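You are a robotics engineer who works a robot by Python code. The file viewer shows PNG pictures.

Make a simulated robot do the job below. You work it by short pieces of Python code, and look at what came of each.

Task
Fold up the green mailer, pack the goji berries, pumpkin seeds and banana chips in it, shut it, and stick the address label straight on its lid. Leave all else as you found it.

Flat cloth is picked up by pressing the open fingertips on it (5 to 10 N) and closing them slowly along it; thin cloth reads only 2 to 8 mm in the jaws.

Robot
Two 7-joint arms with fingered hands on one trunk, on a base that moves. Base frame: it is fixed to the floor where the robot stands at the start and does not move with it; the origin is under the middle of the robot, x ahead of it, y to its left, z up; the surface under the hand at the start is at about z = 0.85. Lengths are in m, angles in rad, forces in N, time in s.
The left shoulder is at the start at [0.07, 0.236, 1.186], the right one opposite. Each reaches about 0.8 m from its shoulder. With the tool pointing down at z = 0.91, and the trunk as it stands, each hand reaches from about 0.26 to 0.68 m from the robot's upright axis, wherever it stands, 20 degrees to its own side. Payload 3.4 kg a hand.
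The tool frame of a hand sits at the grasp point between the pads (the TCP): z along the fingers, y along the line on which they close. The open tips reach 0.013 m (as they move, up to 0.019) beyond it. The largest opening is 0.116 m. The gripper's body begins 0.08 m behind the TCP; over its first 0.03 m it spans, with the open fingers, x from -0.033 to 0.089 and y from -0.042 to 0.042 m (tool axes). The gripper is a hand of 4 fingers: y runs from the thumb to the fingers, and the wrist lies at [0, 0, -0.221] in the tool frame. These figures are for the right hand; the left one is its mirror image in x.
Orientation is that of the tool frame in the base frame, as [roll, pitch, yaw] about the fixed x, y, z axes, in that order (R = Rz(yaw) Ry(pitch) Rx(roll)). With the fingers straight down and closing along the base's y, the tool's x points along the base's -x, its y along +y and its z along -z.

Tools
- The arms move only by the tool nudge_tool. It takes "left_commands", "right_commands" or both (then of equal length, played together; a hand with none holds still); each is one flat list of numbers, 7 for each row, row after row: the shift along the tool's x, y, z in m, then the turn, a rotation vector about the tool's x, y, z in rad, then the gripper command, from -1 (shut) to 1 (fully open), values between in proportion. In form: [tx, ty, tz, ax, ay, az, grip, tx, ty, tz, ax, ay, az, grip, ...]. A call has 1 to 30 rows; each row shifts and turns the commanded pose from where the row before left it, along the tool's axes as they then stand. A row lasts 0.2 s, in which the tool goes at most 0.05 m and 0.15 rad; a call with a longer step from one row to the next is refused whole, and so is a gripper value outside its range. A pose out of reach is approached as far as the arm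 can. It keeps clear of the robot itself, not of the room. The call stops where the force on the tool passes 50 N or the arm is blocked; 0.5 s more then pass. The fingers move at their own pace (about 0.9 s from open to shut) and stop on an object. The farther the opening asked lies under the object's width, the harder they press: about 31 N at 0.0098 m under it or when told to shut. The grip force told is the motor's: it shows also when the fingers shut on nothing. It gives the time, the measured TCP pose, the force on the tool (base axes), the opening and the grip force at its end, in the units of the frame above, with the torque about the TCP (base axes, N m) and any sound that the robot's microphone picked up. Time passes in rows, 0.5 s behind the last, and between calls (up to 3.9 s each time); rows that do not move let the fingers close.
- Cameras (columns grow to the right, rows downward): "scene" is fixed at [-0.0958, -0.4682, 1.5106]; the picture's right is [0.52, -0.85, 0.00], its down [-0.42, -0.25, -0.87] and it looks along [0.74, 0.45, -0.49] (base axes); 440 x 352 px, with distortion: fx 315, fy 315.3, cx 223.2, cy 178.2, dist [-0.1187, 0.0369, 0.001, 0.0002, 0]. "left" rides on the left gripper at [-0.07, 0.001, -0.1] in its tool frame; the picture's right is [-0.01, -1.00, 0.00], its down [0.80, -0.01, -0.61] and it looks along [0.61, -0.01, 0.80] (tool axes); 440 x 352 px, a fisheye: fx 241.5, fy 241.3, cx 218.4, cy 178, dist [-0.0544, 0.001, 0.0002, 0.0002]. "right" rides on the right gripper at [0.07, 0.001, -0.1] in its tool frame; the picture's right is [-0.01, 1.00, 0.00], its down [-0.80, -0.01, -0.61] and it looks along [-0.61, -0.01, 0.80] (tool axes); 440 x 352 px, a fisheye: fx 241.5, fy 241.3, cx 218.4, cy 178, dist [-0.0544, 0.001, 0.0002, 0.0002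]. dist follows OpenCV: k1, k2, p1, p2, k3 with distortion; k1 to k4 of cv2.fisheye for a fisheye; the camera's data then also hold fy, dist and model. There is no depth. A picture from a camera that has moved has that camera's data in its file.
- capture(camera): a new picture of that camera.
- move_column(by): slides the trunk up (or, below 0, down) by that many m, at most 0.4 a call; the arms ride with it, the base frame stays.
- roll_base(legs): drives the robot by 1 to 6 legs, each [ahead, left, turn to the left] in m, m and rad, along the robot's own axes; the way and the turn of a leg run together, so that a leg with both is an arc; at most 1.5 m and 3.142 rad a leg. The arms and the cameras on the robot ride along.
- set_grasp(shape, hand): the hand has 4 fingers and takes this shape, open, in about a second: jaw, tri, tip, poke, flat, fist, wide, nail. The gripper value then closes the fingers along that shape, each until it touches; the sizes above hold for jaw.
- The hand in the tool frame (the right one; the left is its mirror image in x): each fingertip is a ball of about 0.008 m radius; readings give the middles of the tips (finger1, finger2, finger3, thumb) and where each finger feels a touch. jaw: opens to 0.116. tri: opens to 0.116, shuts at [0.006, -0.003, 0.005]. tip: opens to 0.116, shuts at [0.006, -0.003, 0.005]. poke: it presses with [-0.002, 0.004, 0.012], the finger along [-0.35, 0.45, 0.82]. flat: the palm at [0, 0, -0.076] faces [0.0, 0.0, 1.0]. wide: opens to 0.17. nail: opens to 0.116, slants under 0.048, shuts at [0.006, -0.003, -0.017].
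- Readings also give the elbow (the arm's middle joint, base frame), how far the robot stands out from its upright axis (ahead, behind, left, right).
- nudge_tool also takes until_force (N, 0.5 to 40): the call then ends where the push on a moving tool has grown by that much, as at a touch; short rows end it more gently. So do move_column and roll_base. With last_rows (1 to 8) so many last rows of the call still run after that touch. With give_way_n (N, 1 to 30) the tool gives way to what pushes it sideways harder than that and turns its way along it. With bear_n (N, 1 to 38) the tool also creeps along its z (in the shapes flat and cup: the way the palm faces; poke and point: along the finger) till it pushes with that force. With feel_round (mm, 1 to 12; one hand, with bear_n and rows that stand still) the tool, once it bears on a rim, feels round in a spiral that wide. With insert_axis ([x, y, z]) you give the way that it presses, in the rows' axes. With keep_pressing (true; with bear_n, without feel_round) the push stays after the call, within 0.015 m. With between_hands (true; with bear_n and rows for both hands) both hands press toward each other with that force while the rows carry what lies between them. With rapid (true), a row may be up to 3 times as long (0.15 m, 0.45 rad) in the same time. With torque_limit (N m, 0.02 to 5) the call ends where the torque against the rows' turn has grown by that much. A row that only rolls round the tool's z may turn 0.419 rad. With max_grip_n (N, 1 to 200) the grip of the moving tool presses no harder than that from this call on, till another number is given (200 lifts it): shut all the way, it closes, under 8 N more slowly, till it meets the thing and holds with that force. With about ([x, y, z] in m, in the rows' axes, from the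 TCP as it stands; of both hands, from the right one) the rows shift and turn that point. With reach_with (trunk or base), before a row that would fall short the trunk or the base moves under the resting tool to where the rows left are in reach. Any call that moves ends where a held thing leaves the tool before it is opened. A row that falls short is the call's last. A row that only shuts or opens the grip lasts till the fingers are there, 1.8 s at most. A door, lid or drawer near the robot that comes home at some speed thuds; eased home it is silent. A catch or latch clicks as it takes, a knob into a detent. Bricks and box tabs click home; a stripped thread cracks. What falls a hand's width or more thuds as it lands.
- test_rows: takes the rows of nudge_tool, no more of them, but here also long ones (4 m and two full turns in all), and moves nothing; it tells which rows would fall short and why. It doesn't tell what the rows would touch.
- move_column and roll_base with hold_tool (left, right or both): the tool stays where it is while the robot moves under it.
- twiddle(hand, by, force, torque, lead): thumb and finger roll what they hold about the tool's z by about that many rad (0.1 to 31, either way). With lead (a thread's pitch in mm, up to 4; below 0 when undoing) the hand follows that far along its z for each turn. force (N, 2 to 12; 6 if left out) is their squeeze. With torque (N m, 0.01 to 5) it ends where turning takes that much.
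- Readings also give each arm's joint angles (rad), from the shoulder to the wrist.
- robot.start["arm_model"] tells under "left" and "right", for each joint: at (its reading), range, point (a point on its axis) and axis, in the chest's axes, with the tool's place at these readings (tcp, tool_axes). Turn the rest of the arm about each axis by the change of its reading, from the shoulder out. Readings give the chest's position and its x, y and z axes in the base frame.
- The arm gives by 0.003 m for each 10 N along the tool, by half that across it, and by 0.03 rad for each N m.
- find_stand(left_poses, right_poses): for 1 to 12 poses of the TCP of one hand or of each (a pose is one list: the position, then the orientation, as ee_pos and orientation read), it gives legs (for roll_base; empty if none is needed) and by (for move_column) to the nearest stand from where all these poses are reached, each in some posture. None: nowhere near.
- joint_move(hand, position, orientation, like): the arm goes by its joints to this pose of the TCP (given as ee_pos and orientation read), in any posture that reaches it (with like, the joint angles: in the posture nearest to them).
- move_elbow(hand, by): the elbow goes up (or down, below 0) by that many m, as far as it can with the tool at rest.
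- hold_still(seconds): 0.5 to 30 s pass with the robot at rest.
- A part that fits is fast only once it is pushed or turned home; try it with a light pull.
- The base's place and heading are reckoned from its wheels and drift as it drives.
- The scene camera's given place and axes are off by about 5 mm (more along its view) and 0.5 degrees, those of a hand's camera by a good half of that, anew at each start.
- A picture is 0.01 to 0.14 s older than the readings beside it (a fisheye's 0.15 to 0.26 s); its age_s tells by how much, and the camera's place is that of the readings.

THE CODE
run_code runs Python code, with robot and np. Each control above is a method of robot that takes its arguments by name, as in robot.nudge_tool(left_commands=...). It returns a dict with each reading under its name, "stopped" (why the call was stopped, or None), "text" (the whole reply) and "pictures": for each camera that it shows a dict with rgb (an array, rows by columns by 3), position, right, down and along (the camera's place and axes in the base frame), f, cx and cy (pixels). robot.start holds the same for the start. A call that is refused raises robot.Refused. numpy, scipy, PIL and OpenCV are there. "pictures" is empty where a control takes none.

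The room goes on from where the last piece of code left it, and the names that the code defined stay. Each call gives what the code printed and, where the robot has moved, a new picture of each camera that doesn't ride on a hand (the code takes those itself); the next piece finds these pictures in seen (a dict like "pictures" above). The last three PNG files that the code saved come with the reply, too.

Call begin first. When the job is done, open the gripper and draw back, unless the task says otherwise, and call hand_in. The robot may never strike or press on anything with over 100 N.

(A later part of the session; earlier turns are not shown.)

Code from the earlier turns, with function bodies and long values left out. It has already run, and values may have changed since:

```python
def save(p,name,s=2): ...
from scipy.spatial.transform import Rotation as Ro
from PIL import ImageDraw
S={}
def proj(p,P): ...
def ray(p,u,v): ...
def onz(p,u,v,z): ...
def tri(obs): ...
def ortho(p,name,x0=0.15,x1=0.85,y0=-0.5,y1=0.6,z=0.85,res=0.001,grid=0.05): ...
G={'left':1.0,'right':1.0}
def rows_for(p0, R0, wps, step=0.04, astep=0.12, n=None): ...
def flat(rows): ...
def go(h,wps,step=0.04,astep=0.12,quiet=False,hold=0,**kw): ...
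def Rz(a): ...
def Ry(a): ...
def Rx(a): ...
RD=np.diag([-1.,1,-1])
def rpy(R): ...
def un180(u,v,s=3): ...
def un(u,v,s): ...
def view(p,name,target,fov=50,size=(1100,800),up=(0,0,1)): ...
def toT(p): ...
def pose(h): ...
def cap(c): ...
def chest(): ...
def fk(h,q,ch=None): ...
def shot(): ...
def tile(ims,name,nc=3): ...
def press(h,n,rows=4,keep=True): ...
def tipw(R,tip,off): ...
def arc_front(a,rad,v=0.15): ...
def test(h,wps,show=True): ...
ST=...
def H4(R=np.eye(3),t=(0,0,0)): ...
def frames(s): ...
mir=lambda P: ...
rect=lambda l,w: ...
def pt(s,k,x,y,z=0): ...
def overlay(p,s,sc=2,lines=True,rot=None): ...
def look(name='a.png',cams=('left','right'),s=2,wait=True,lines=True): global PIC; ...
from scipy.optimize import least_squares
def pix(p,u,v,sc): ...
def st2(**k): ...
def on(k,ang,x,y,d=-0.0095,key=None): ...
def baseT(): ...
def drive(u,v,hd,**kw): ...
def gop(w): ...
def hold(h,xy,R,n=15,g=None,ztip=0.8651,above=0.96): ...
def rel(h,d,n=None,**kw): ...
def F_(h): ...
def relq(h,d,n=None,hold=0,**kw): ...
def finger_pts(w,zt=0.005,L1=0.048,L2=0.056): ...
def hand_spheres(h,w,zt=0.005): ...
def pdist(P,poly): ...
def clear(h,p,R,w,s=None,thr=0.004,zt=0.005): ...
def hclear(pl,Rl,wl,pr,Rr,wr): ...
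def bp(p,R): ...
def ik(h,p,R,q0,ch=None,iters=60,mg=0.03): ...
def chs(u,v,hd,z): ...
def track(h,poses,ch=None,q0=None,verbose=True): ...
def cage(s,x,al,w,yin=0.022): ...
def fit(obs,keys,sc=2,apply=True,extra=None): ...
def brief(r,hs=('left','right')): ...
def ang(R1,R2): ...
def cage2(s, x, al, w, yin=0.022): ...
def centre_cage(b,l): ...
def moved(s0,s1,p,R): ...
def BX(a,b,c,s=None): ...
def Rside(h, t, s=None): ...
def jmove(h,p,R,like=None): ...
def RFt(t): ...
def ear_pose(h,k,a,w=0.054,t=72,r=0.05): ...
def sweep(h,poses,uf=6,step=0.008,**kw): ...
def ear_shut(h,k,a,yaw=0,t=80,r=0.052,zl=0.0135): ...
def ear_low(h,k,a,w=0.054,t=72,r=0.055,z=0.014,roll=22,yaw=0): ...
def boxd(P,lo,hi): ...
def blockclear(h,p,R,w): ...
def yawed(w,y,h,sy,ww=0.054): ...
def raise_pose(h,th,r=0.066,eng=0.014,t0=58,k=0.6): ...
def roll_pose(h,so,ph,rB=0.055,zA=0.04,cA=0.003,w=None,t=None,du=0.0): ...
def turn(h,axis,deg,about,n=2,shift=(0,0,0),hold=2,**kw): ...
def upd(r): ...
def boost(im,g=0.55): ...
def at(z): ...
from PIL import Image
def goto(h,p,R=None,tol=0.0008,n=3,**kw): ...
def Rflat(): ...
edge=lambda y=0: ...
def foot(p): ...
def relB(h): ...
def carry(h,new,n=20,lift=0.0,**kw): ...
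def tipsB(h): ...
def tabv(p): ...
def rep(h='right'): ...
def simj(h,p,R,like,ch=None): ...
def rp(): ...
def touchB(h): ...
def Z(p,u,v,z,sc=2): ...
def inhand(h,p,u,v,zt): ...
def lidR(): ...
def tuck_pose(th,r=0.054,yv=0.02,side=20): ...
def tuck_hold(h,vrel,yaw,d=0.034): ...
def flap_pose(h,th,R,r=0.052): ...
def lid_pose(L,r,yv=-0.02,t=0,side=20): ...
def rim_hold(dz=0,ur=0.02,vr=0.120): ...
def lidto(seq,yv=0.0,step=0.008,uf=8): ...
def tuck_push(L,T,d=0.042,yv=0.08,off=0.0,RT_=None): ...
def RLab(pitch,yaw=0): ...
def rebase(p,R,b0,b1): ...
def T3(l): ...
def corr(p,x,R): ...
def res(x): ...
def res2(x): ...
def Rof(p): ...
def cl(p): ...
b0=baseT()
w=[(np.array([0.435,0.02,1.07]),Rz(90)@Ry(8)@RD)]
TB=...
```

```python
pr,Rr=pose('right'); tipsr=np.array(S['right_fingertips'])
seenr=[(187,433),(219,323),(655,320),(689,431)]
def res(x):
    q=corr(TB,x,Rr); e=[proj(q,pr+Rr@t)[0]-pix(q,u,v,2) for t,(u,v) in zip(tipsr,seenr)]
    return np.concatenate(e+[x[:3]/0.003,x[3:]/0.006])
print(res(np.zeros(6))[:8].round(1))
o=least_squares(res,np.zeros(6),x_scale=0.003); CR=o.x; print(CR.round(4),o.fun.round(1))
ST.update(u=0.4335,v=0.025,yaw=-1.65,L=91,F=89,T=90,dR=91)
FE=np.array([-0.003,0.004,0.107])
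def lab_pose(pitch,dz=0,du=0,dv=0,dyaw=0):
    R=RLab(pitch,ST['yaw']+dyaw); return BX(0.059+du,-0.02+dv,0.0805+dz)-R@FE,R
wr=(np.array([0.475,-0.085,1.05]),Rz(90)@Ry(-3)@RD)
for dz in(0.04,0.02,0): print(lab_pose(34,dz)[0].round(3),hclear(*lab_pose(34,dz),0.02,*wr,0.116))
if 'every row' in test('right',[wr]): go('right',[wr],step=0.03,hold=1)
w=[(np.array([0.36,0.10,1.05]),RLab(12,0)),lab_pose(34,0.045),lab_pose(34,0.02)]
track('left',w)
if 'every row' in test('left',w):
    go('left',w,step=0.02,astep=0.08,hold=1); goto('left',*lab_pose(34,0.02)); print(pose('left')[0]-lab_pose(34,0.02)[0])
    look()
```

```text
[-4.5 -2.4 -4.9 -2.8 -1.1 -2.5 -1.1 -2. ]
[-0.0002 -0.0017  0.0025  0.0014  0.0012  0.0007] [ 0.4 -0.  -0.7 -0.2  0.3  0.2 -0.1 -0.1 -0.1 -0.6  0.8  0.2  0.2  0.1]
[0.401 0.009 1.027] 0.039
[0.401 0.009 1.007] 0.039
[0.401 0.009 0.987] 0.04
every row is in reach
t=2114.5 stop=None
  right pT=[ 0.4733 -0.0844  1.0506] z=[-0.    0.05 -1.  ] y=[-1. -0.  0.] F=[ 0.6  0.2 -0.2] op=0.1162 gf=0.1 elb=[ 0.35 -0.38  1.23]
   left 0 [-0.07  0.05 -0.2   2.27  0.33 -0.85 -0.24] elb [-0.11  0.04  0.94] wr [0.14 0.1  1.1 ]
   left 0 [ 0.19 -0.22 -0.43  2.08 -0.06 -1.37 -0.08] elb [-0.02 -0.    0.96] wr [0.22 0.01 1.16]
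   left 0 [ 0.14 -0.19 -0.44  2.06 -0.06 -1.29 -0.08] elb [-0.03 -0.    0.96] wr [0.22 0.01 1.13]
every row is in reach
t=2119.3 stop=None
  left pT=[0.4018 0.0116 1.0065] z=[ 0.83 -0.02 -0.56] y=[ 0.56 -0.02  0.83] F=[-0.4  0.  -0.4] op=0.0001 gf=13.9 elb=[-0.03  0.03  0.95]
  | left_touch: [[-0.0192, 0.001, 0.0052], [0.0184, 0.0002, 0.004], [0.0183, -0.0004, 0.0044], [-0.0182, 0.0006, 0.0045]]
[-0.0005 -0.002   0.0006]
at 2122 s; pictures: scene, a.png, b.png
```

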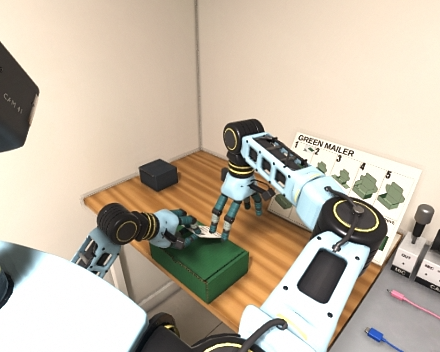

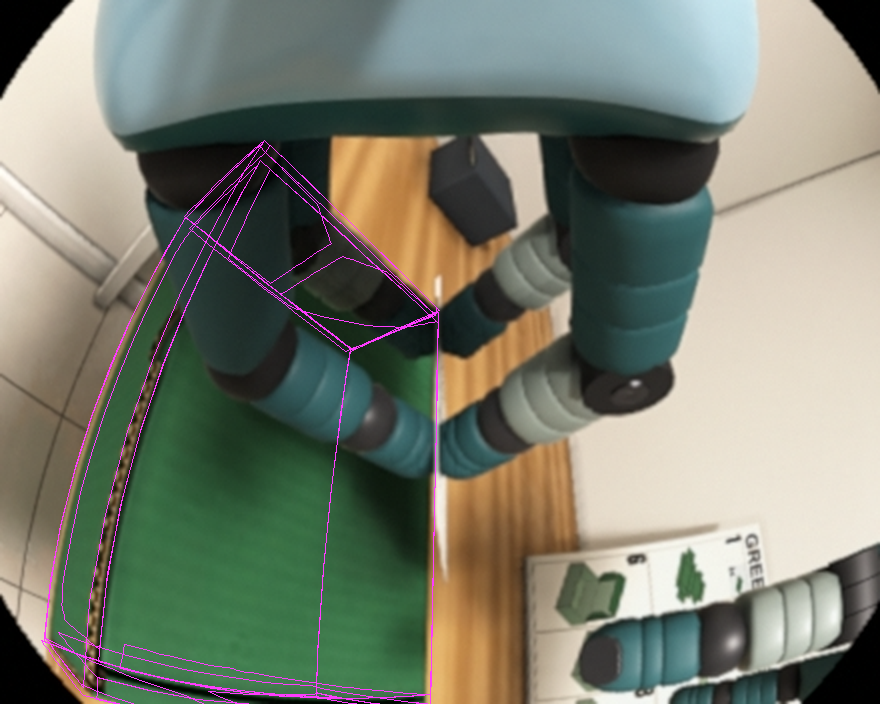

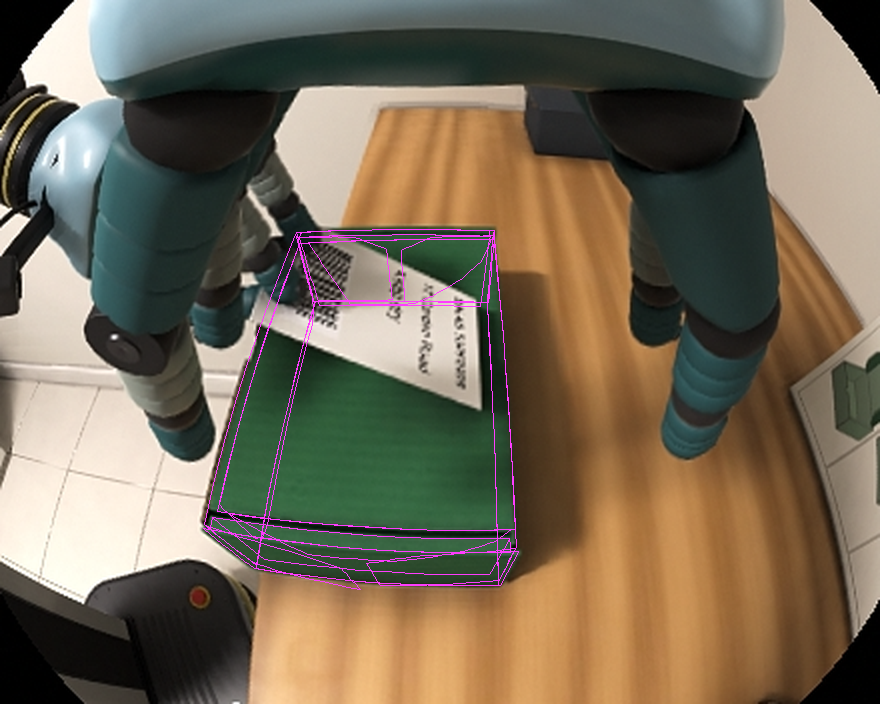

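```python
def zoom(p,x0,y0,x1,y1,k=4,g=0.8):
    im=overlay(p,ST,2,False).crop((x0,y0,x1,y1)); im=boost(im.resize((im.width*k,im.height*k),Image.BICUBIC),g); d=ImageDraw.Draw(im,'RGBA')
    for x in range((x0//20+1)*20,x1,20): d.line([((x-x0+.5)*k,0),((x-x0+.5)*k,8)],fill=(255,0,0,255)); d.text(((x-x0)*k+3,8),str(x),fill=(255,0,0,255))
    for y in range((y0//20+1)*20,y1,20): d.line([(0,(y-y0+.5)*k),(8,(y-y0+.5)*k)],fill=(255,0,0,255)); d.text((10,(y-y0)*k-3),str(y),fill=(255,0,0,255))
    return im
HL,HR=PIC['left'],PIC['right']
zoom(HR,190,190,540,570,3).save('a.png'); zoom(HL,340,240,540,600,3).save('b.png')
```

```text
at 2122 s; pictures: a.png, b.png
```

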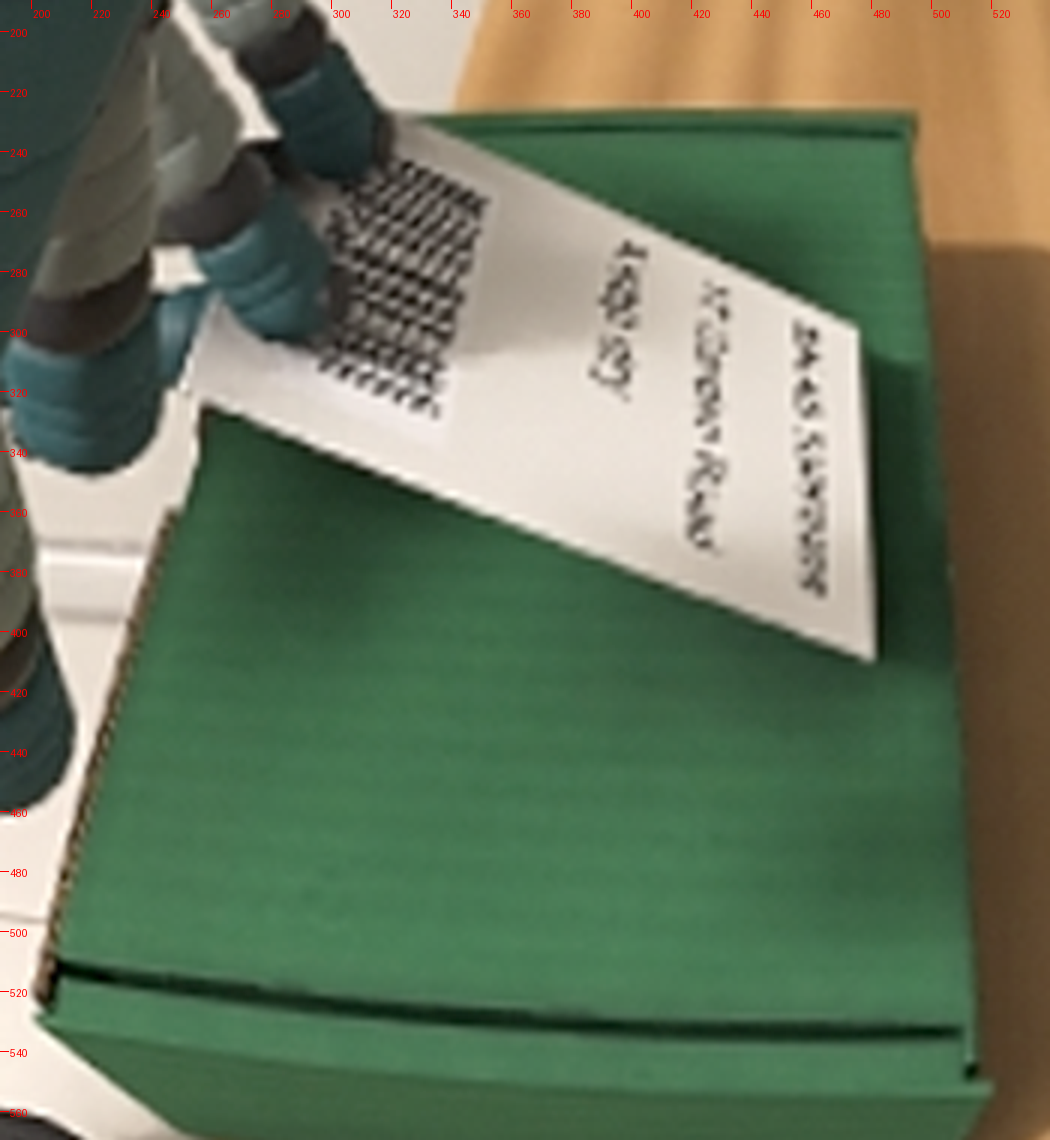

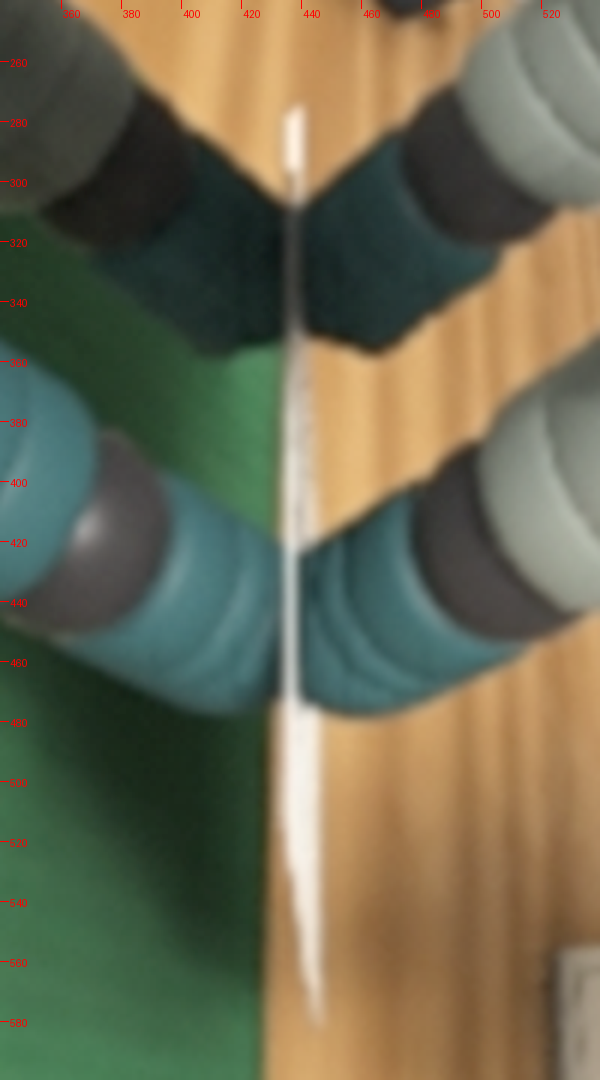

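```python
def RofR(p):
    A=np.array([[-0.01,1,0],[-0.8,-0.01,-0.61],[-0.61,-0.01,0.8]]); B=np.array([p['right'],p['down'],p['along']])
    return Ro.align_vectors(B,A)[0].as_matrix()
def cr(p): return corr(p,CR,RofR(p))
qR,qL=cr(HR),cl(HL)
LW,LL=0.076,0.114
def labpt(x,a,b): return x[:3]+Rz(x[3])@Ry(x[4])@Rx(x[5])@np.array([a,b,0])   # origin: far edge middle
ob=[(qR,0,-LW/2,481.5,410),(qR,0,LW/2,475.5,298.5),(qR,-LL,-LW/2,250,319.5),(qL,0,-LW/2,446,583),(qL,-LL,LW/2,438,274),(qL,-LL,-LW/2,434,516)]
def res(x): return np.concatenate([proj(p,labpt(x,a,b))[0]-pix(p,u,v,2) for p,a,b,u,v in ob])
o=least_squares(res,np.r_[BX(0.059,-0.02,0.1),-1.6,32,0],x_scale=[.001]*3+[1]*3); print(o.x.round(4),o.fun.round(1))
pl,Rl=pose('left'); print('pred',(pl+Rl@FE).round(4),'fit in tool',(Rl.T@(o.x[:3]-pl)).round(4))
for nm,(u,v) in dict(BLc=(495,227),BRc=(520,551),FRc=(201,528),b1=(493,240),b2=(505,400),b3=(514,525)).items(): print(nm,np.round(Z(qR,u,v,0.9305),4))
for nm,(u,v) in dict(fr=(481.5,410),fl=(475.5,298.5)).items(): print(nm,np.round(Z(qR,u,v,o.x[2]),4))
boost(ortho(cr(TB),None,0.33,0.55,-0.13,0.17,z=0.9305,res=0.0003,grid=0.02),0.75).save('b.png')
```

```text
[ 0.4958  0.0045  0.9485 -0.9052 31.9981 -0.0663] [-0.5 -0.5 -0.4 -0.7 -0.2 -2.6 -0.1 -0.2 -0.1  1.9 -0.7  0.6]
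pred [0.4916 0.0008 0.9517] fit in tool [0.0008 0.0036 0.1121]
BLc [0.5176 0.141  0.9305]
BRc [ 0.5103 -0.0989  0.9305]
FRc [ 0.3557 -0.0947  0.9305]
b1 [0.5146 0.1243 0.9305]
b2 [ 0.5095 -0.0153  0.9305]
b3 [ 0.5085 -0.0858  0.9305]
fr [ 0.4947 -0.0329  0.9485]
fl [0.496  0.0435 0.9485]
at 2122 s; pictures: b.png
```

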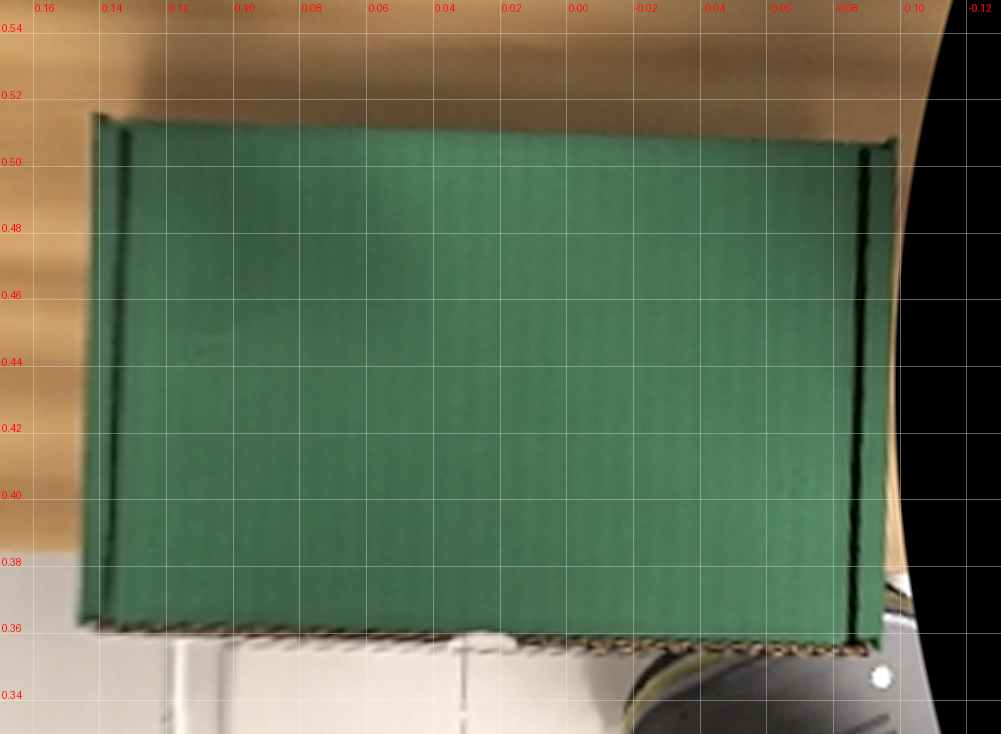

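```python
pl,Rl=pose('left'); fe=np.array([0.0008,0.0036,0.1121])
Rn=Rz(-0.7)@Rl
tgt=np.array([0.493,0.002,0.935])
r=goto('left',tgt-Rn@fe,Rn,step=0.005,tol=0.0006,n=4)
def labchk():
    p,R=pose('left'); print('far edge',(p+R@fe).round(4),'yaw',round(np.degrees(np.arctan2(-R[0,0],R[1,0])),2),'roll',round(np.degrees(R[2,0]),2),F_('left').round(1))
labchk()
r=relq('left',[0,0,-0.005],n=4,hold=3); labchk()
look(lines=False); HL,HR=PIC['left'],PIC['right']
zoom(HR,190,190,540,570,3).save('a.png'); zoom(HL,340,240,540,600,3).save('b.png')
```

```text
far edge [0.493  0.0025 0.9328] yaw -2.54 roll -0.29 [ 0.3 -0.3 -0.4]
far edge [0.4928 0.0012 0.9311] yaw -2.66 roll -0.29 [ 0.3  0.1 -0.1]
at 2126 s; pictures: scene, a.png, b.png
```

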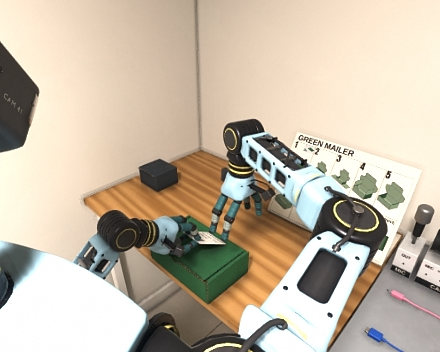

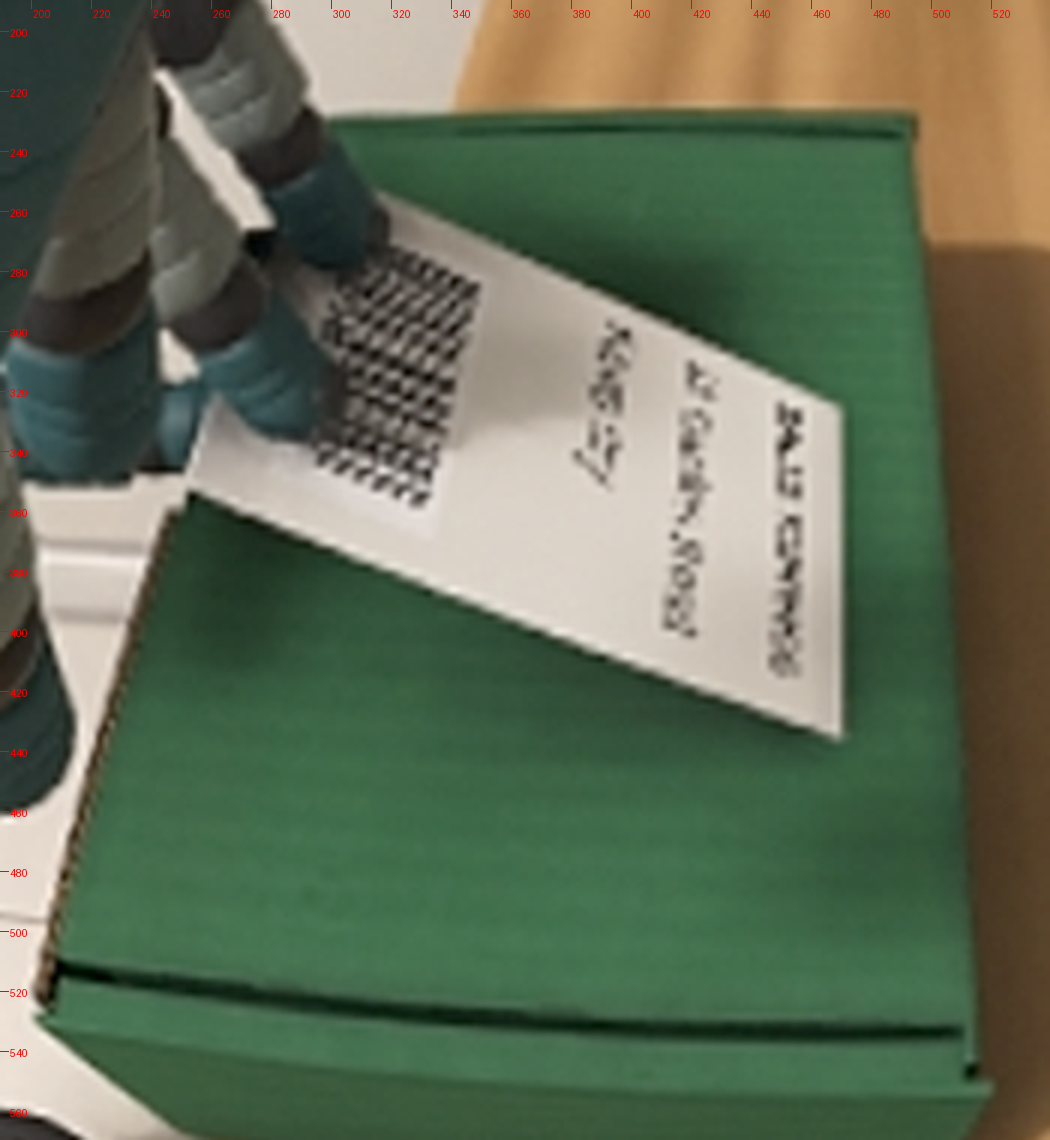

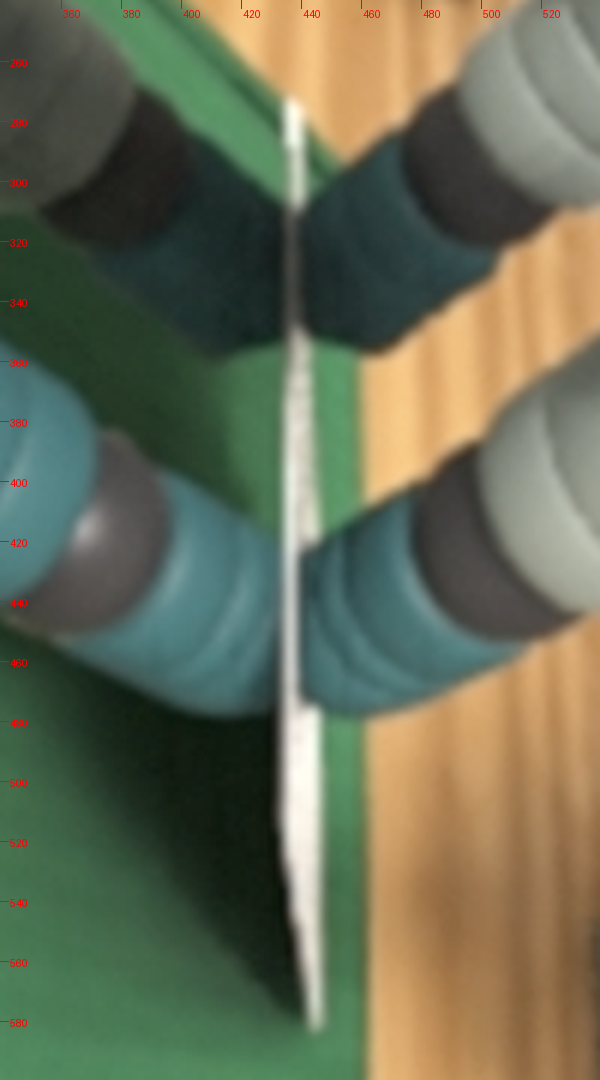

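```python
from scipy.ndimage import map_coordinates
def edge_scan(p,z,pts,nrm,half=0.004,chan=2,sign=0):
    # subpixel edge positions on plane z: at pts, along nrm
    out=[]; s=np.arange(-half,half,0.0001); img=p['rgb'].astype(float); img=img[...,chan] if chan>=0 else img[...,0]-img[...,1]
    for q in pts:
        P=np.c_[q[0]+s*nrm[0],q[1]+s*nrm[1],np.full(len(s),z)]; uv=proj(p,P)
        I=map_coordinates(img,[uv[:,1],uv[:,0]],order=1); lo,hi=I[:10].mean(),I[-10:].mean()
        f=np.clip((I-lo)/(hi-lo),0,1); t=half-f.sum()*0.0001
        out.append((q[0]+t*nrm[0],q[1]+t*nrm[1]))
    return np.array(out)
qR=cr(HR)
e1=edge_scan(qR,0.9305,[(0.492+0.029*(v-0.002),v) for v in np.linspace(-0.030,0.034,40)],(1,0))
e2=edge_scan(qR,0.9305,[(0.511+0.029*(v-0.002),v) for v in np.linspace(-0.07,0.11,80)],(1,0),chan=-1)
for e in(e1,e2):
    k=np.polyfit(e[:,1],e[:,0],1); print('yaw',round(-np.degrees(k[0]),2),'u at v=0.002',round(np.polyval(k,0.002),4),'rms',np.std(e[:,0]-np.polyval(k,e[:,1])).round(4))
print(np.round(Z(qR,470,436,0.9305),4),np.round(Z(qR,470,325,0.9305),4))
boost(ortho(qR,None,0.33,0.55,-0.13,0.17,z=0.9305,res=0.0003,grid=0.02),0.75).save('b.png')
```

```text
yaw -2.3 u at v=0.002 0.4916 rms 0.0
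yaw -1.72 u at v=0.002 0.5114 rms 0.0001
[ 0.4899 -0.037   0.9305] [0.4933 0.0391 0.9305]
at 2126 s; pictures: b.png
```

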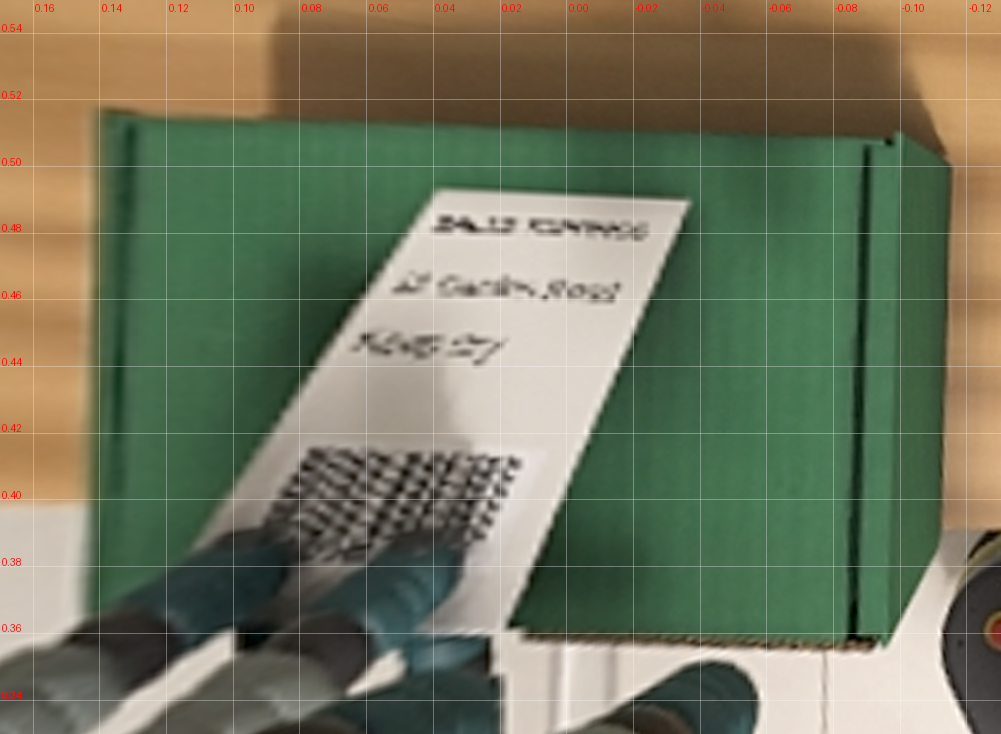

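```python
def faredge(p,u0=0.492):
    q=cr(p)
    e1=edge_scan(q,0.9305,[(u0+0.029*(v-0.002),v) for v in np.linspace(-0.028,0.032,40)],(1,0),half=0.005)
    k=np.polyfit(e1[:,1],e1[:,0],1); print('label far edge yaw',round(-np.degrees(k[0]),2),'u',round(np.polyval(k,0.002),4),'rms',np.std(e1[:,0]-np.polyval(k,e1[:,1])).round(4))
pl,Rl=pose('left'); c=pl+Rl@fe
turn('left',[0,0,1],0.7,c,n=2,shift=(0.001,0,0),hold=2); labchk()
relq('left',[0,0,-0.002],n=2,hold=3); labchk()
faredge(cap('right'))
look(lines=False); HL,HR=PIC['left'],PIC['right']
zoom(HR,190,190,540,570,3).save('a.png'); zoom(HL,340,240,540,600,3).save('b.png')
```

```text
far edge [0.494  0.0013 0.9322] yaw -1.85 roll -0.69 [ 0.4 -0.  -0.2]
far edge [0.4931 0.0011 0.9307] yaw -1.85 roll -0.69 [-0.4 -0.9 -0.2]
label far edge yaw -1.47 u 0.4921 rms 0.0001
at 2129 s; pictures: scene, a.png, b.png
```

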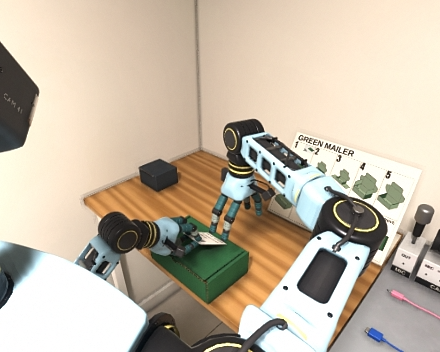

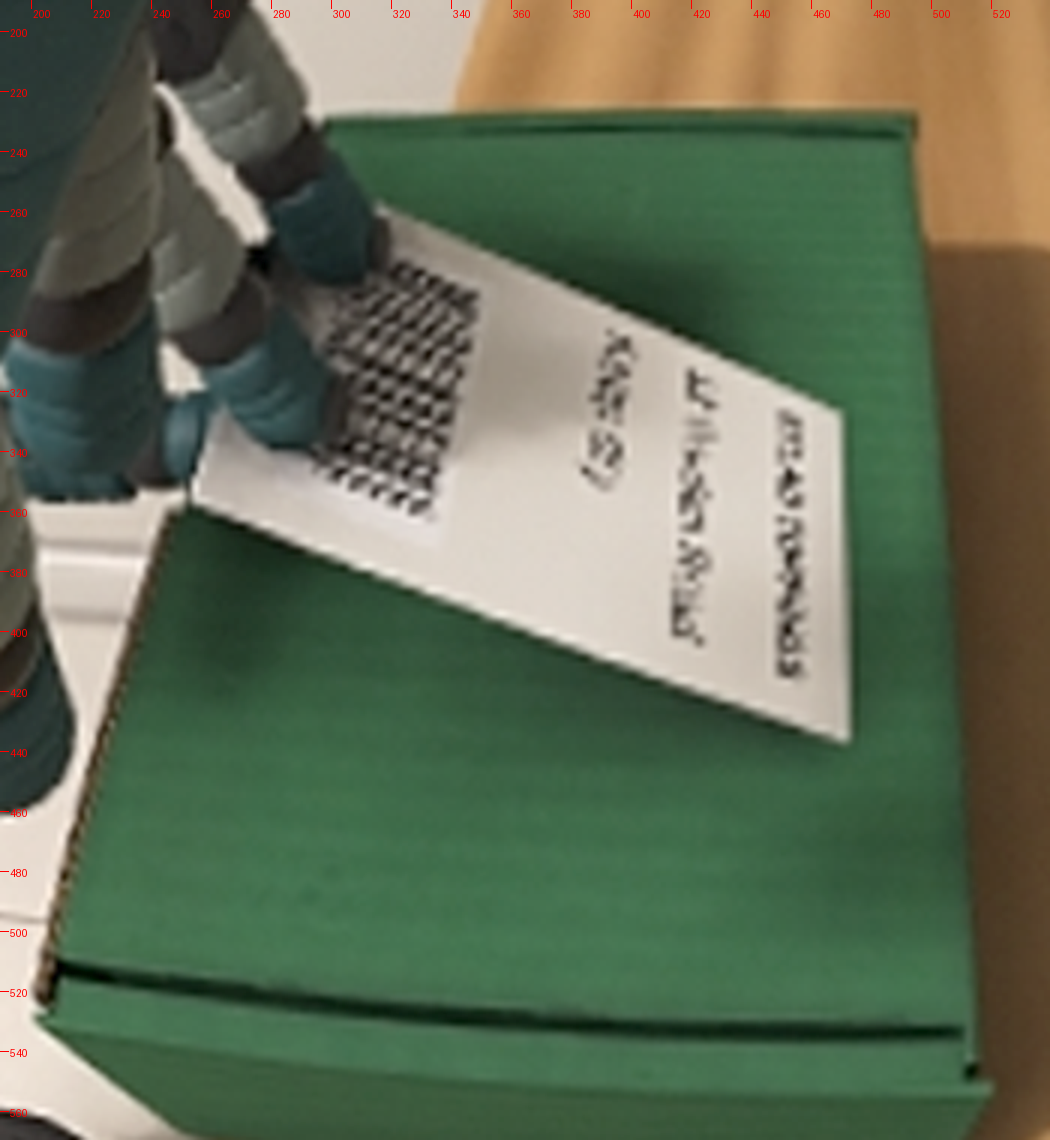

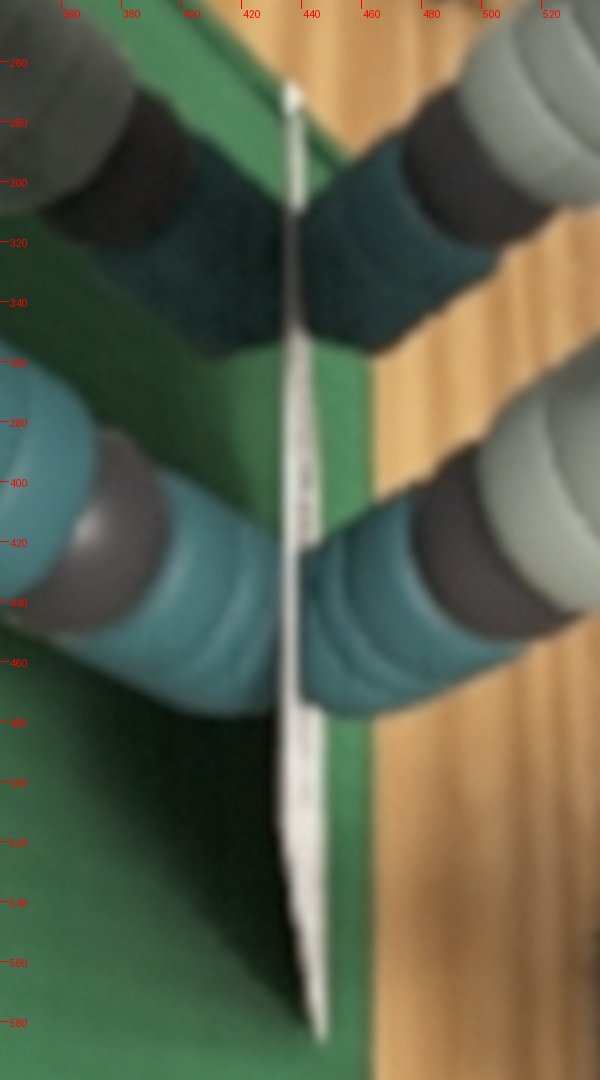

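```python
G['left']=gop(0.010)
r=upd(robot.nudge_tool(left_commands=[0,0,0,0,0,0,G['left']]*5)); brief(r,('left',))
upd(robot.hold_still(seconds=1))
faredge(cap('right'))
look(lines=False); HL,HR=PIC['left'],PIC['right']
zoom(HR,190,190,540,570,3).save('a.png'); zoom(HL,340,240,540,600,3).save('b.png')
```

```text
t=2130.9 stop=None
  left pT=[0.3978 0.0041 0.9899] z=[ 0.83 -0.03 -0.55] y=[ 0.55 -0.01  0.83] F=[0.2 0.4 0.2] op=0.0105 gf=0.1 elb=[-0.05  0.03  0.95]
label far edge yaw -2.79 u 0.4933 rms 0.0001
at 2132 s; pictures: scene, a.png, b.png
```

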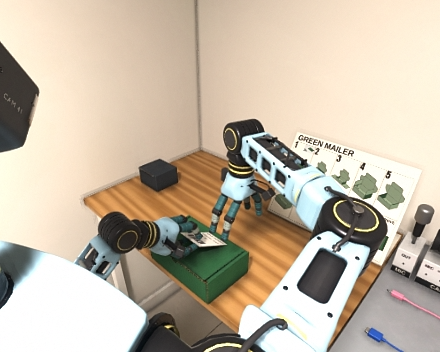

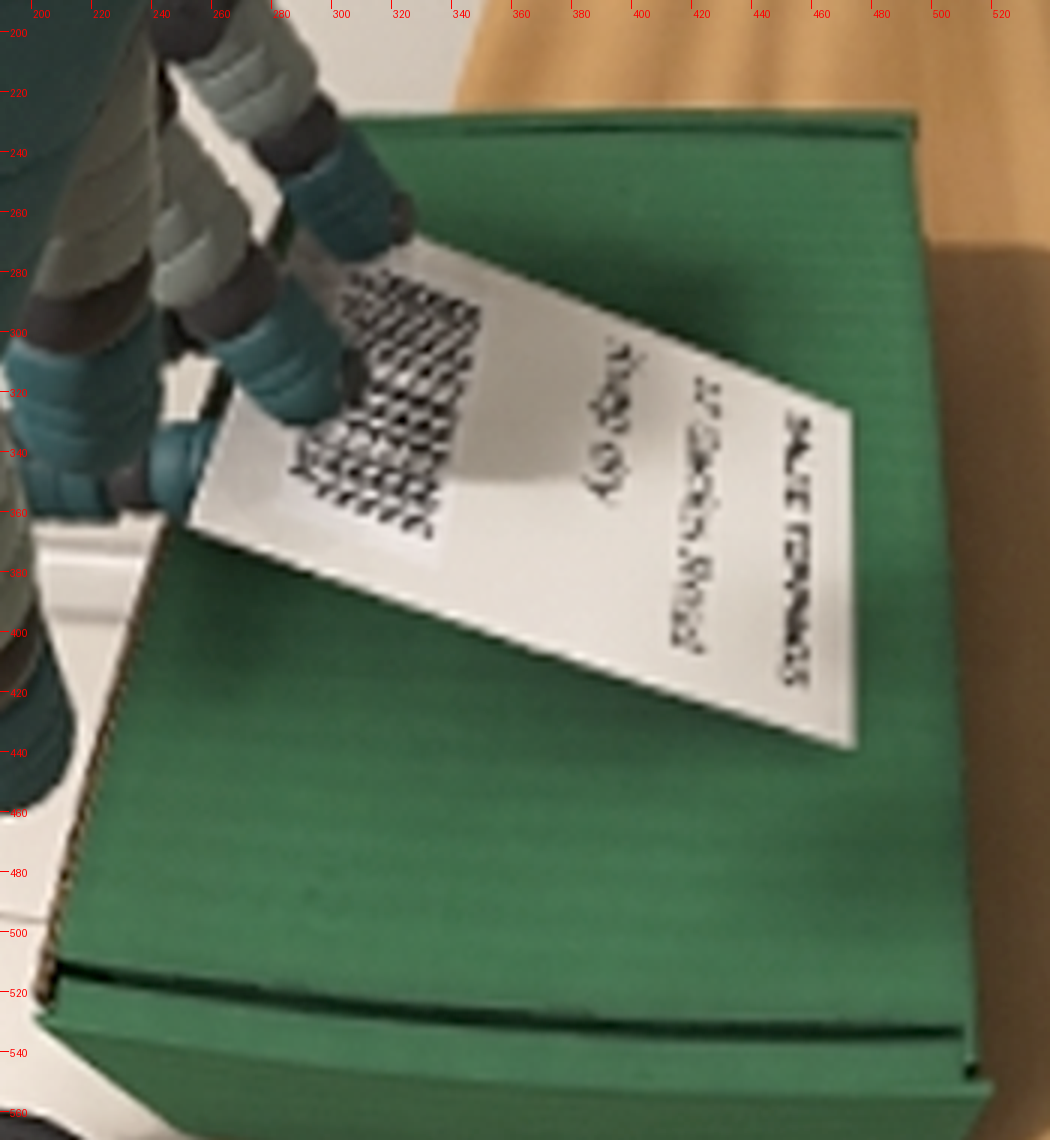

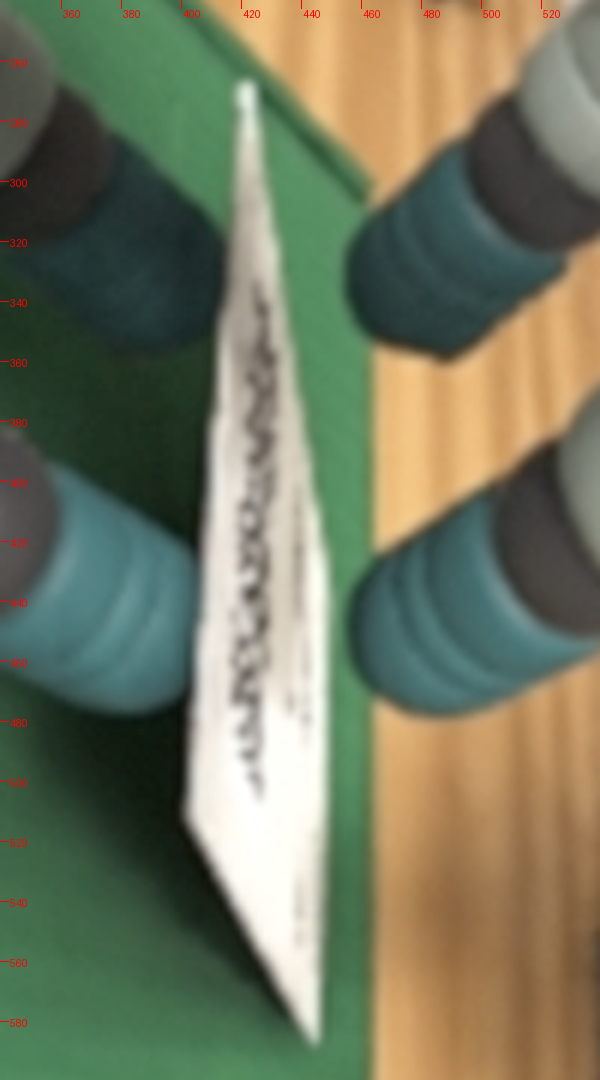

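```python
faredge(cap('right'))
p0=pose('left')[0]
r=relq('left',[-0.005,0.001,0.0],n=4,hold=2); print((pose('left')[0]-p0).round(4)); labchk()
faredge(cap('right'))
look(lines=False); HL,HR=PIC['left'],PIC['right']
faredge(HR)
zoom(HR,190,190,540,570,3).save('a.png'); zoom(HL,340,240,540,600,3).save('b.png')
```

```text
label far edge yaw -2.75 u 0.4933 rms 0.0001
[-0.0036  0.0007 -0.003 ]
far edge [0.4894 0.0018 0.9277] yaw -1.85 roll -0.69 [ 0.2 -0.3 -0.2]
label far edge yaw -2.62 u 0.493 rms 0.0001
label far edge yaw -2.61 u 0.493 rms 0.0001
at 2134 s; pictures: scene, a.png, b.png
```

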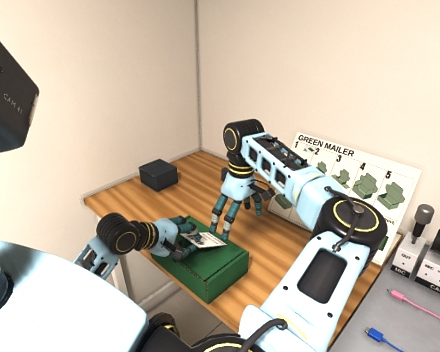

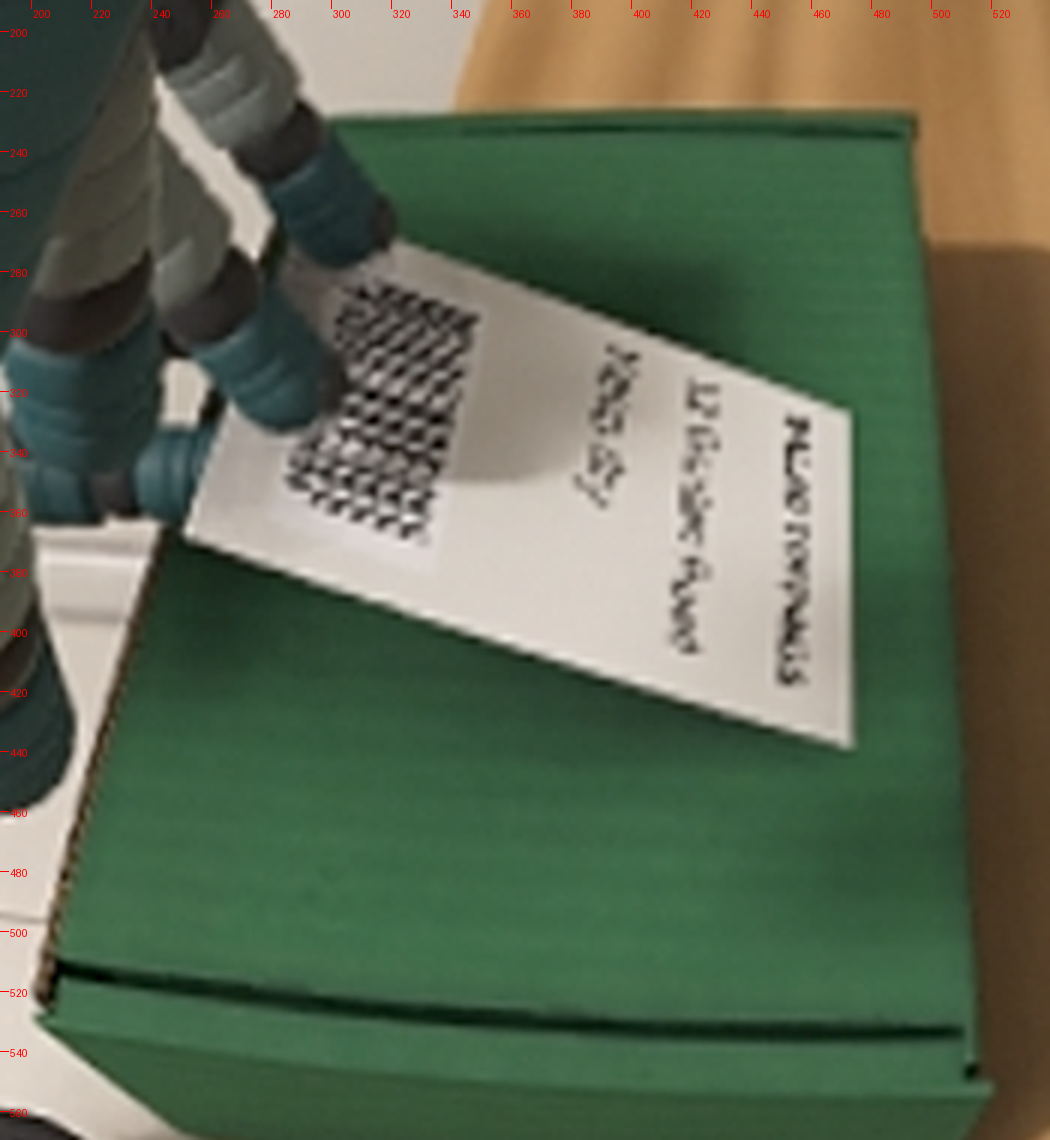

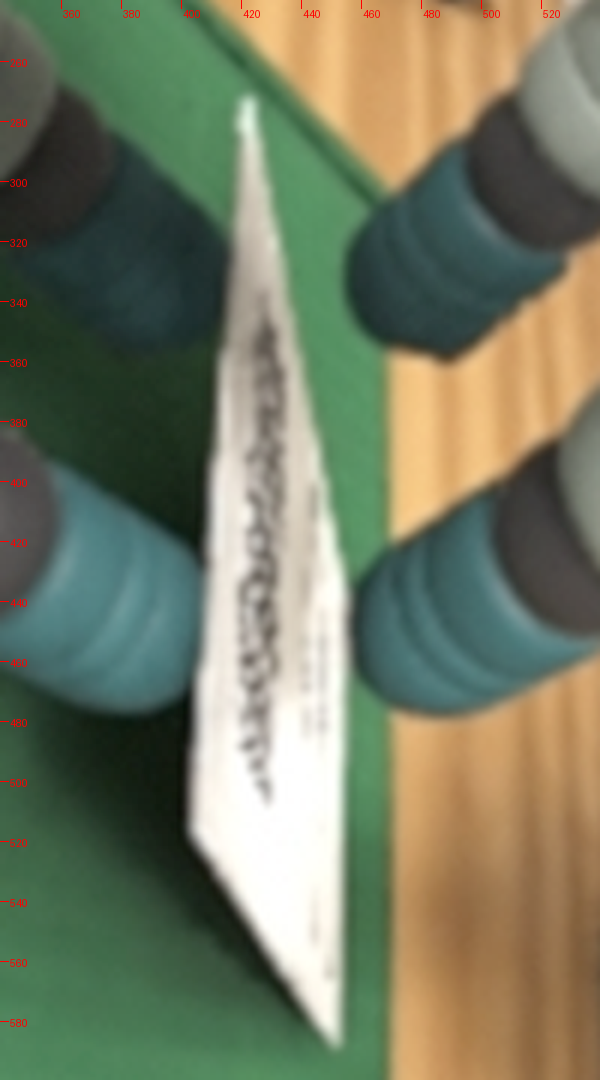

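```python
def ballpos():
    p,R=pose('left'); b=p+R@np.array([0,-0.013,0.005]); d=b-np.array([0.493,0.002,0.9305]); return b,np.hypot(d[0],d[2]),np.degrees(np.arctan2(d[2],-d[0]))
print(ballpos())
for dr,dt in ((0.004,0),(0.003,0.002),(0.002,0.005),(0.002,0.005),(0.002,0.005)):
    b,rad,an=ballpos(); a=np.radians(an); d=dr*np.array([-np.cos(a),0,np.sin(a)])+dt*np.array([-np.sin(a),0,-np.cos(a)])
    relq('left',Rz(-1.7)@d,n=4,hold=2); print(ballpos(),F_('left').round(1)); faredge(cap('right'))
look(lines=False); HL,HR=PIC['left'],PIC['right']
faredge(HR)
zoom(HR,190,190,540,570,3).save('a.png'); zoom(HL,240,240,540,660,2).save('b.png')
```

```text
(array([0.3911, 0.0047, 0.9733]), np.float64(0.11049436116430432), np.float64(22.799597296114015))
(array([0.3871, 0.0049, 0.9753]), np.float64(0.11495071133718719), np.float64(22.94403100303587)) [0.8 0.3 0.2]
label far edge yaw -2.05 u 0.4933 rms 0.0001
(array([0.3856, 0.0049, 0.9753]), np.float64(0.1163882459857896), np.float64(22.648059001582013)) [-0.1 -0.4  1.3]
label far edge yaw -2.15 u 0.4936 rms 0.0001
(array([0.3797, 0.0046, 0.9708]), np.float64(0.12022681681498738), np.float64(19.590471054023542)) [ 0.2 -0.4  0.4]
label far edge yaw -3.53 u 0.4912 rms 0.0006
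(array([0.3765, 0.0067, 0.968 ]), np.float64(0.12236128367016161), np.float64(17.85222007127829)) [-0.7 -0.  -0.3]
label far edge yaw -3.37 u 0.4913 rms 0.0005
(array([0.3735, 0.0059, 0.9627]), np.float64(0.12372688610704148), np.float64(15.090419655601798)) [-0.3  0.3  0.4]
label far edge yaw -3.41 u 0.4912 rms 0.0006
label far edge yaw -3.41 u 0.4913 rms 0.0006
at 2141 s; pictures: scene, a.png, b.png
```

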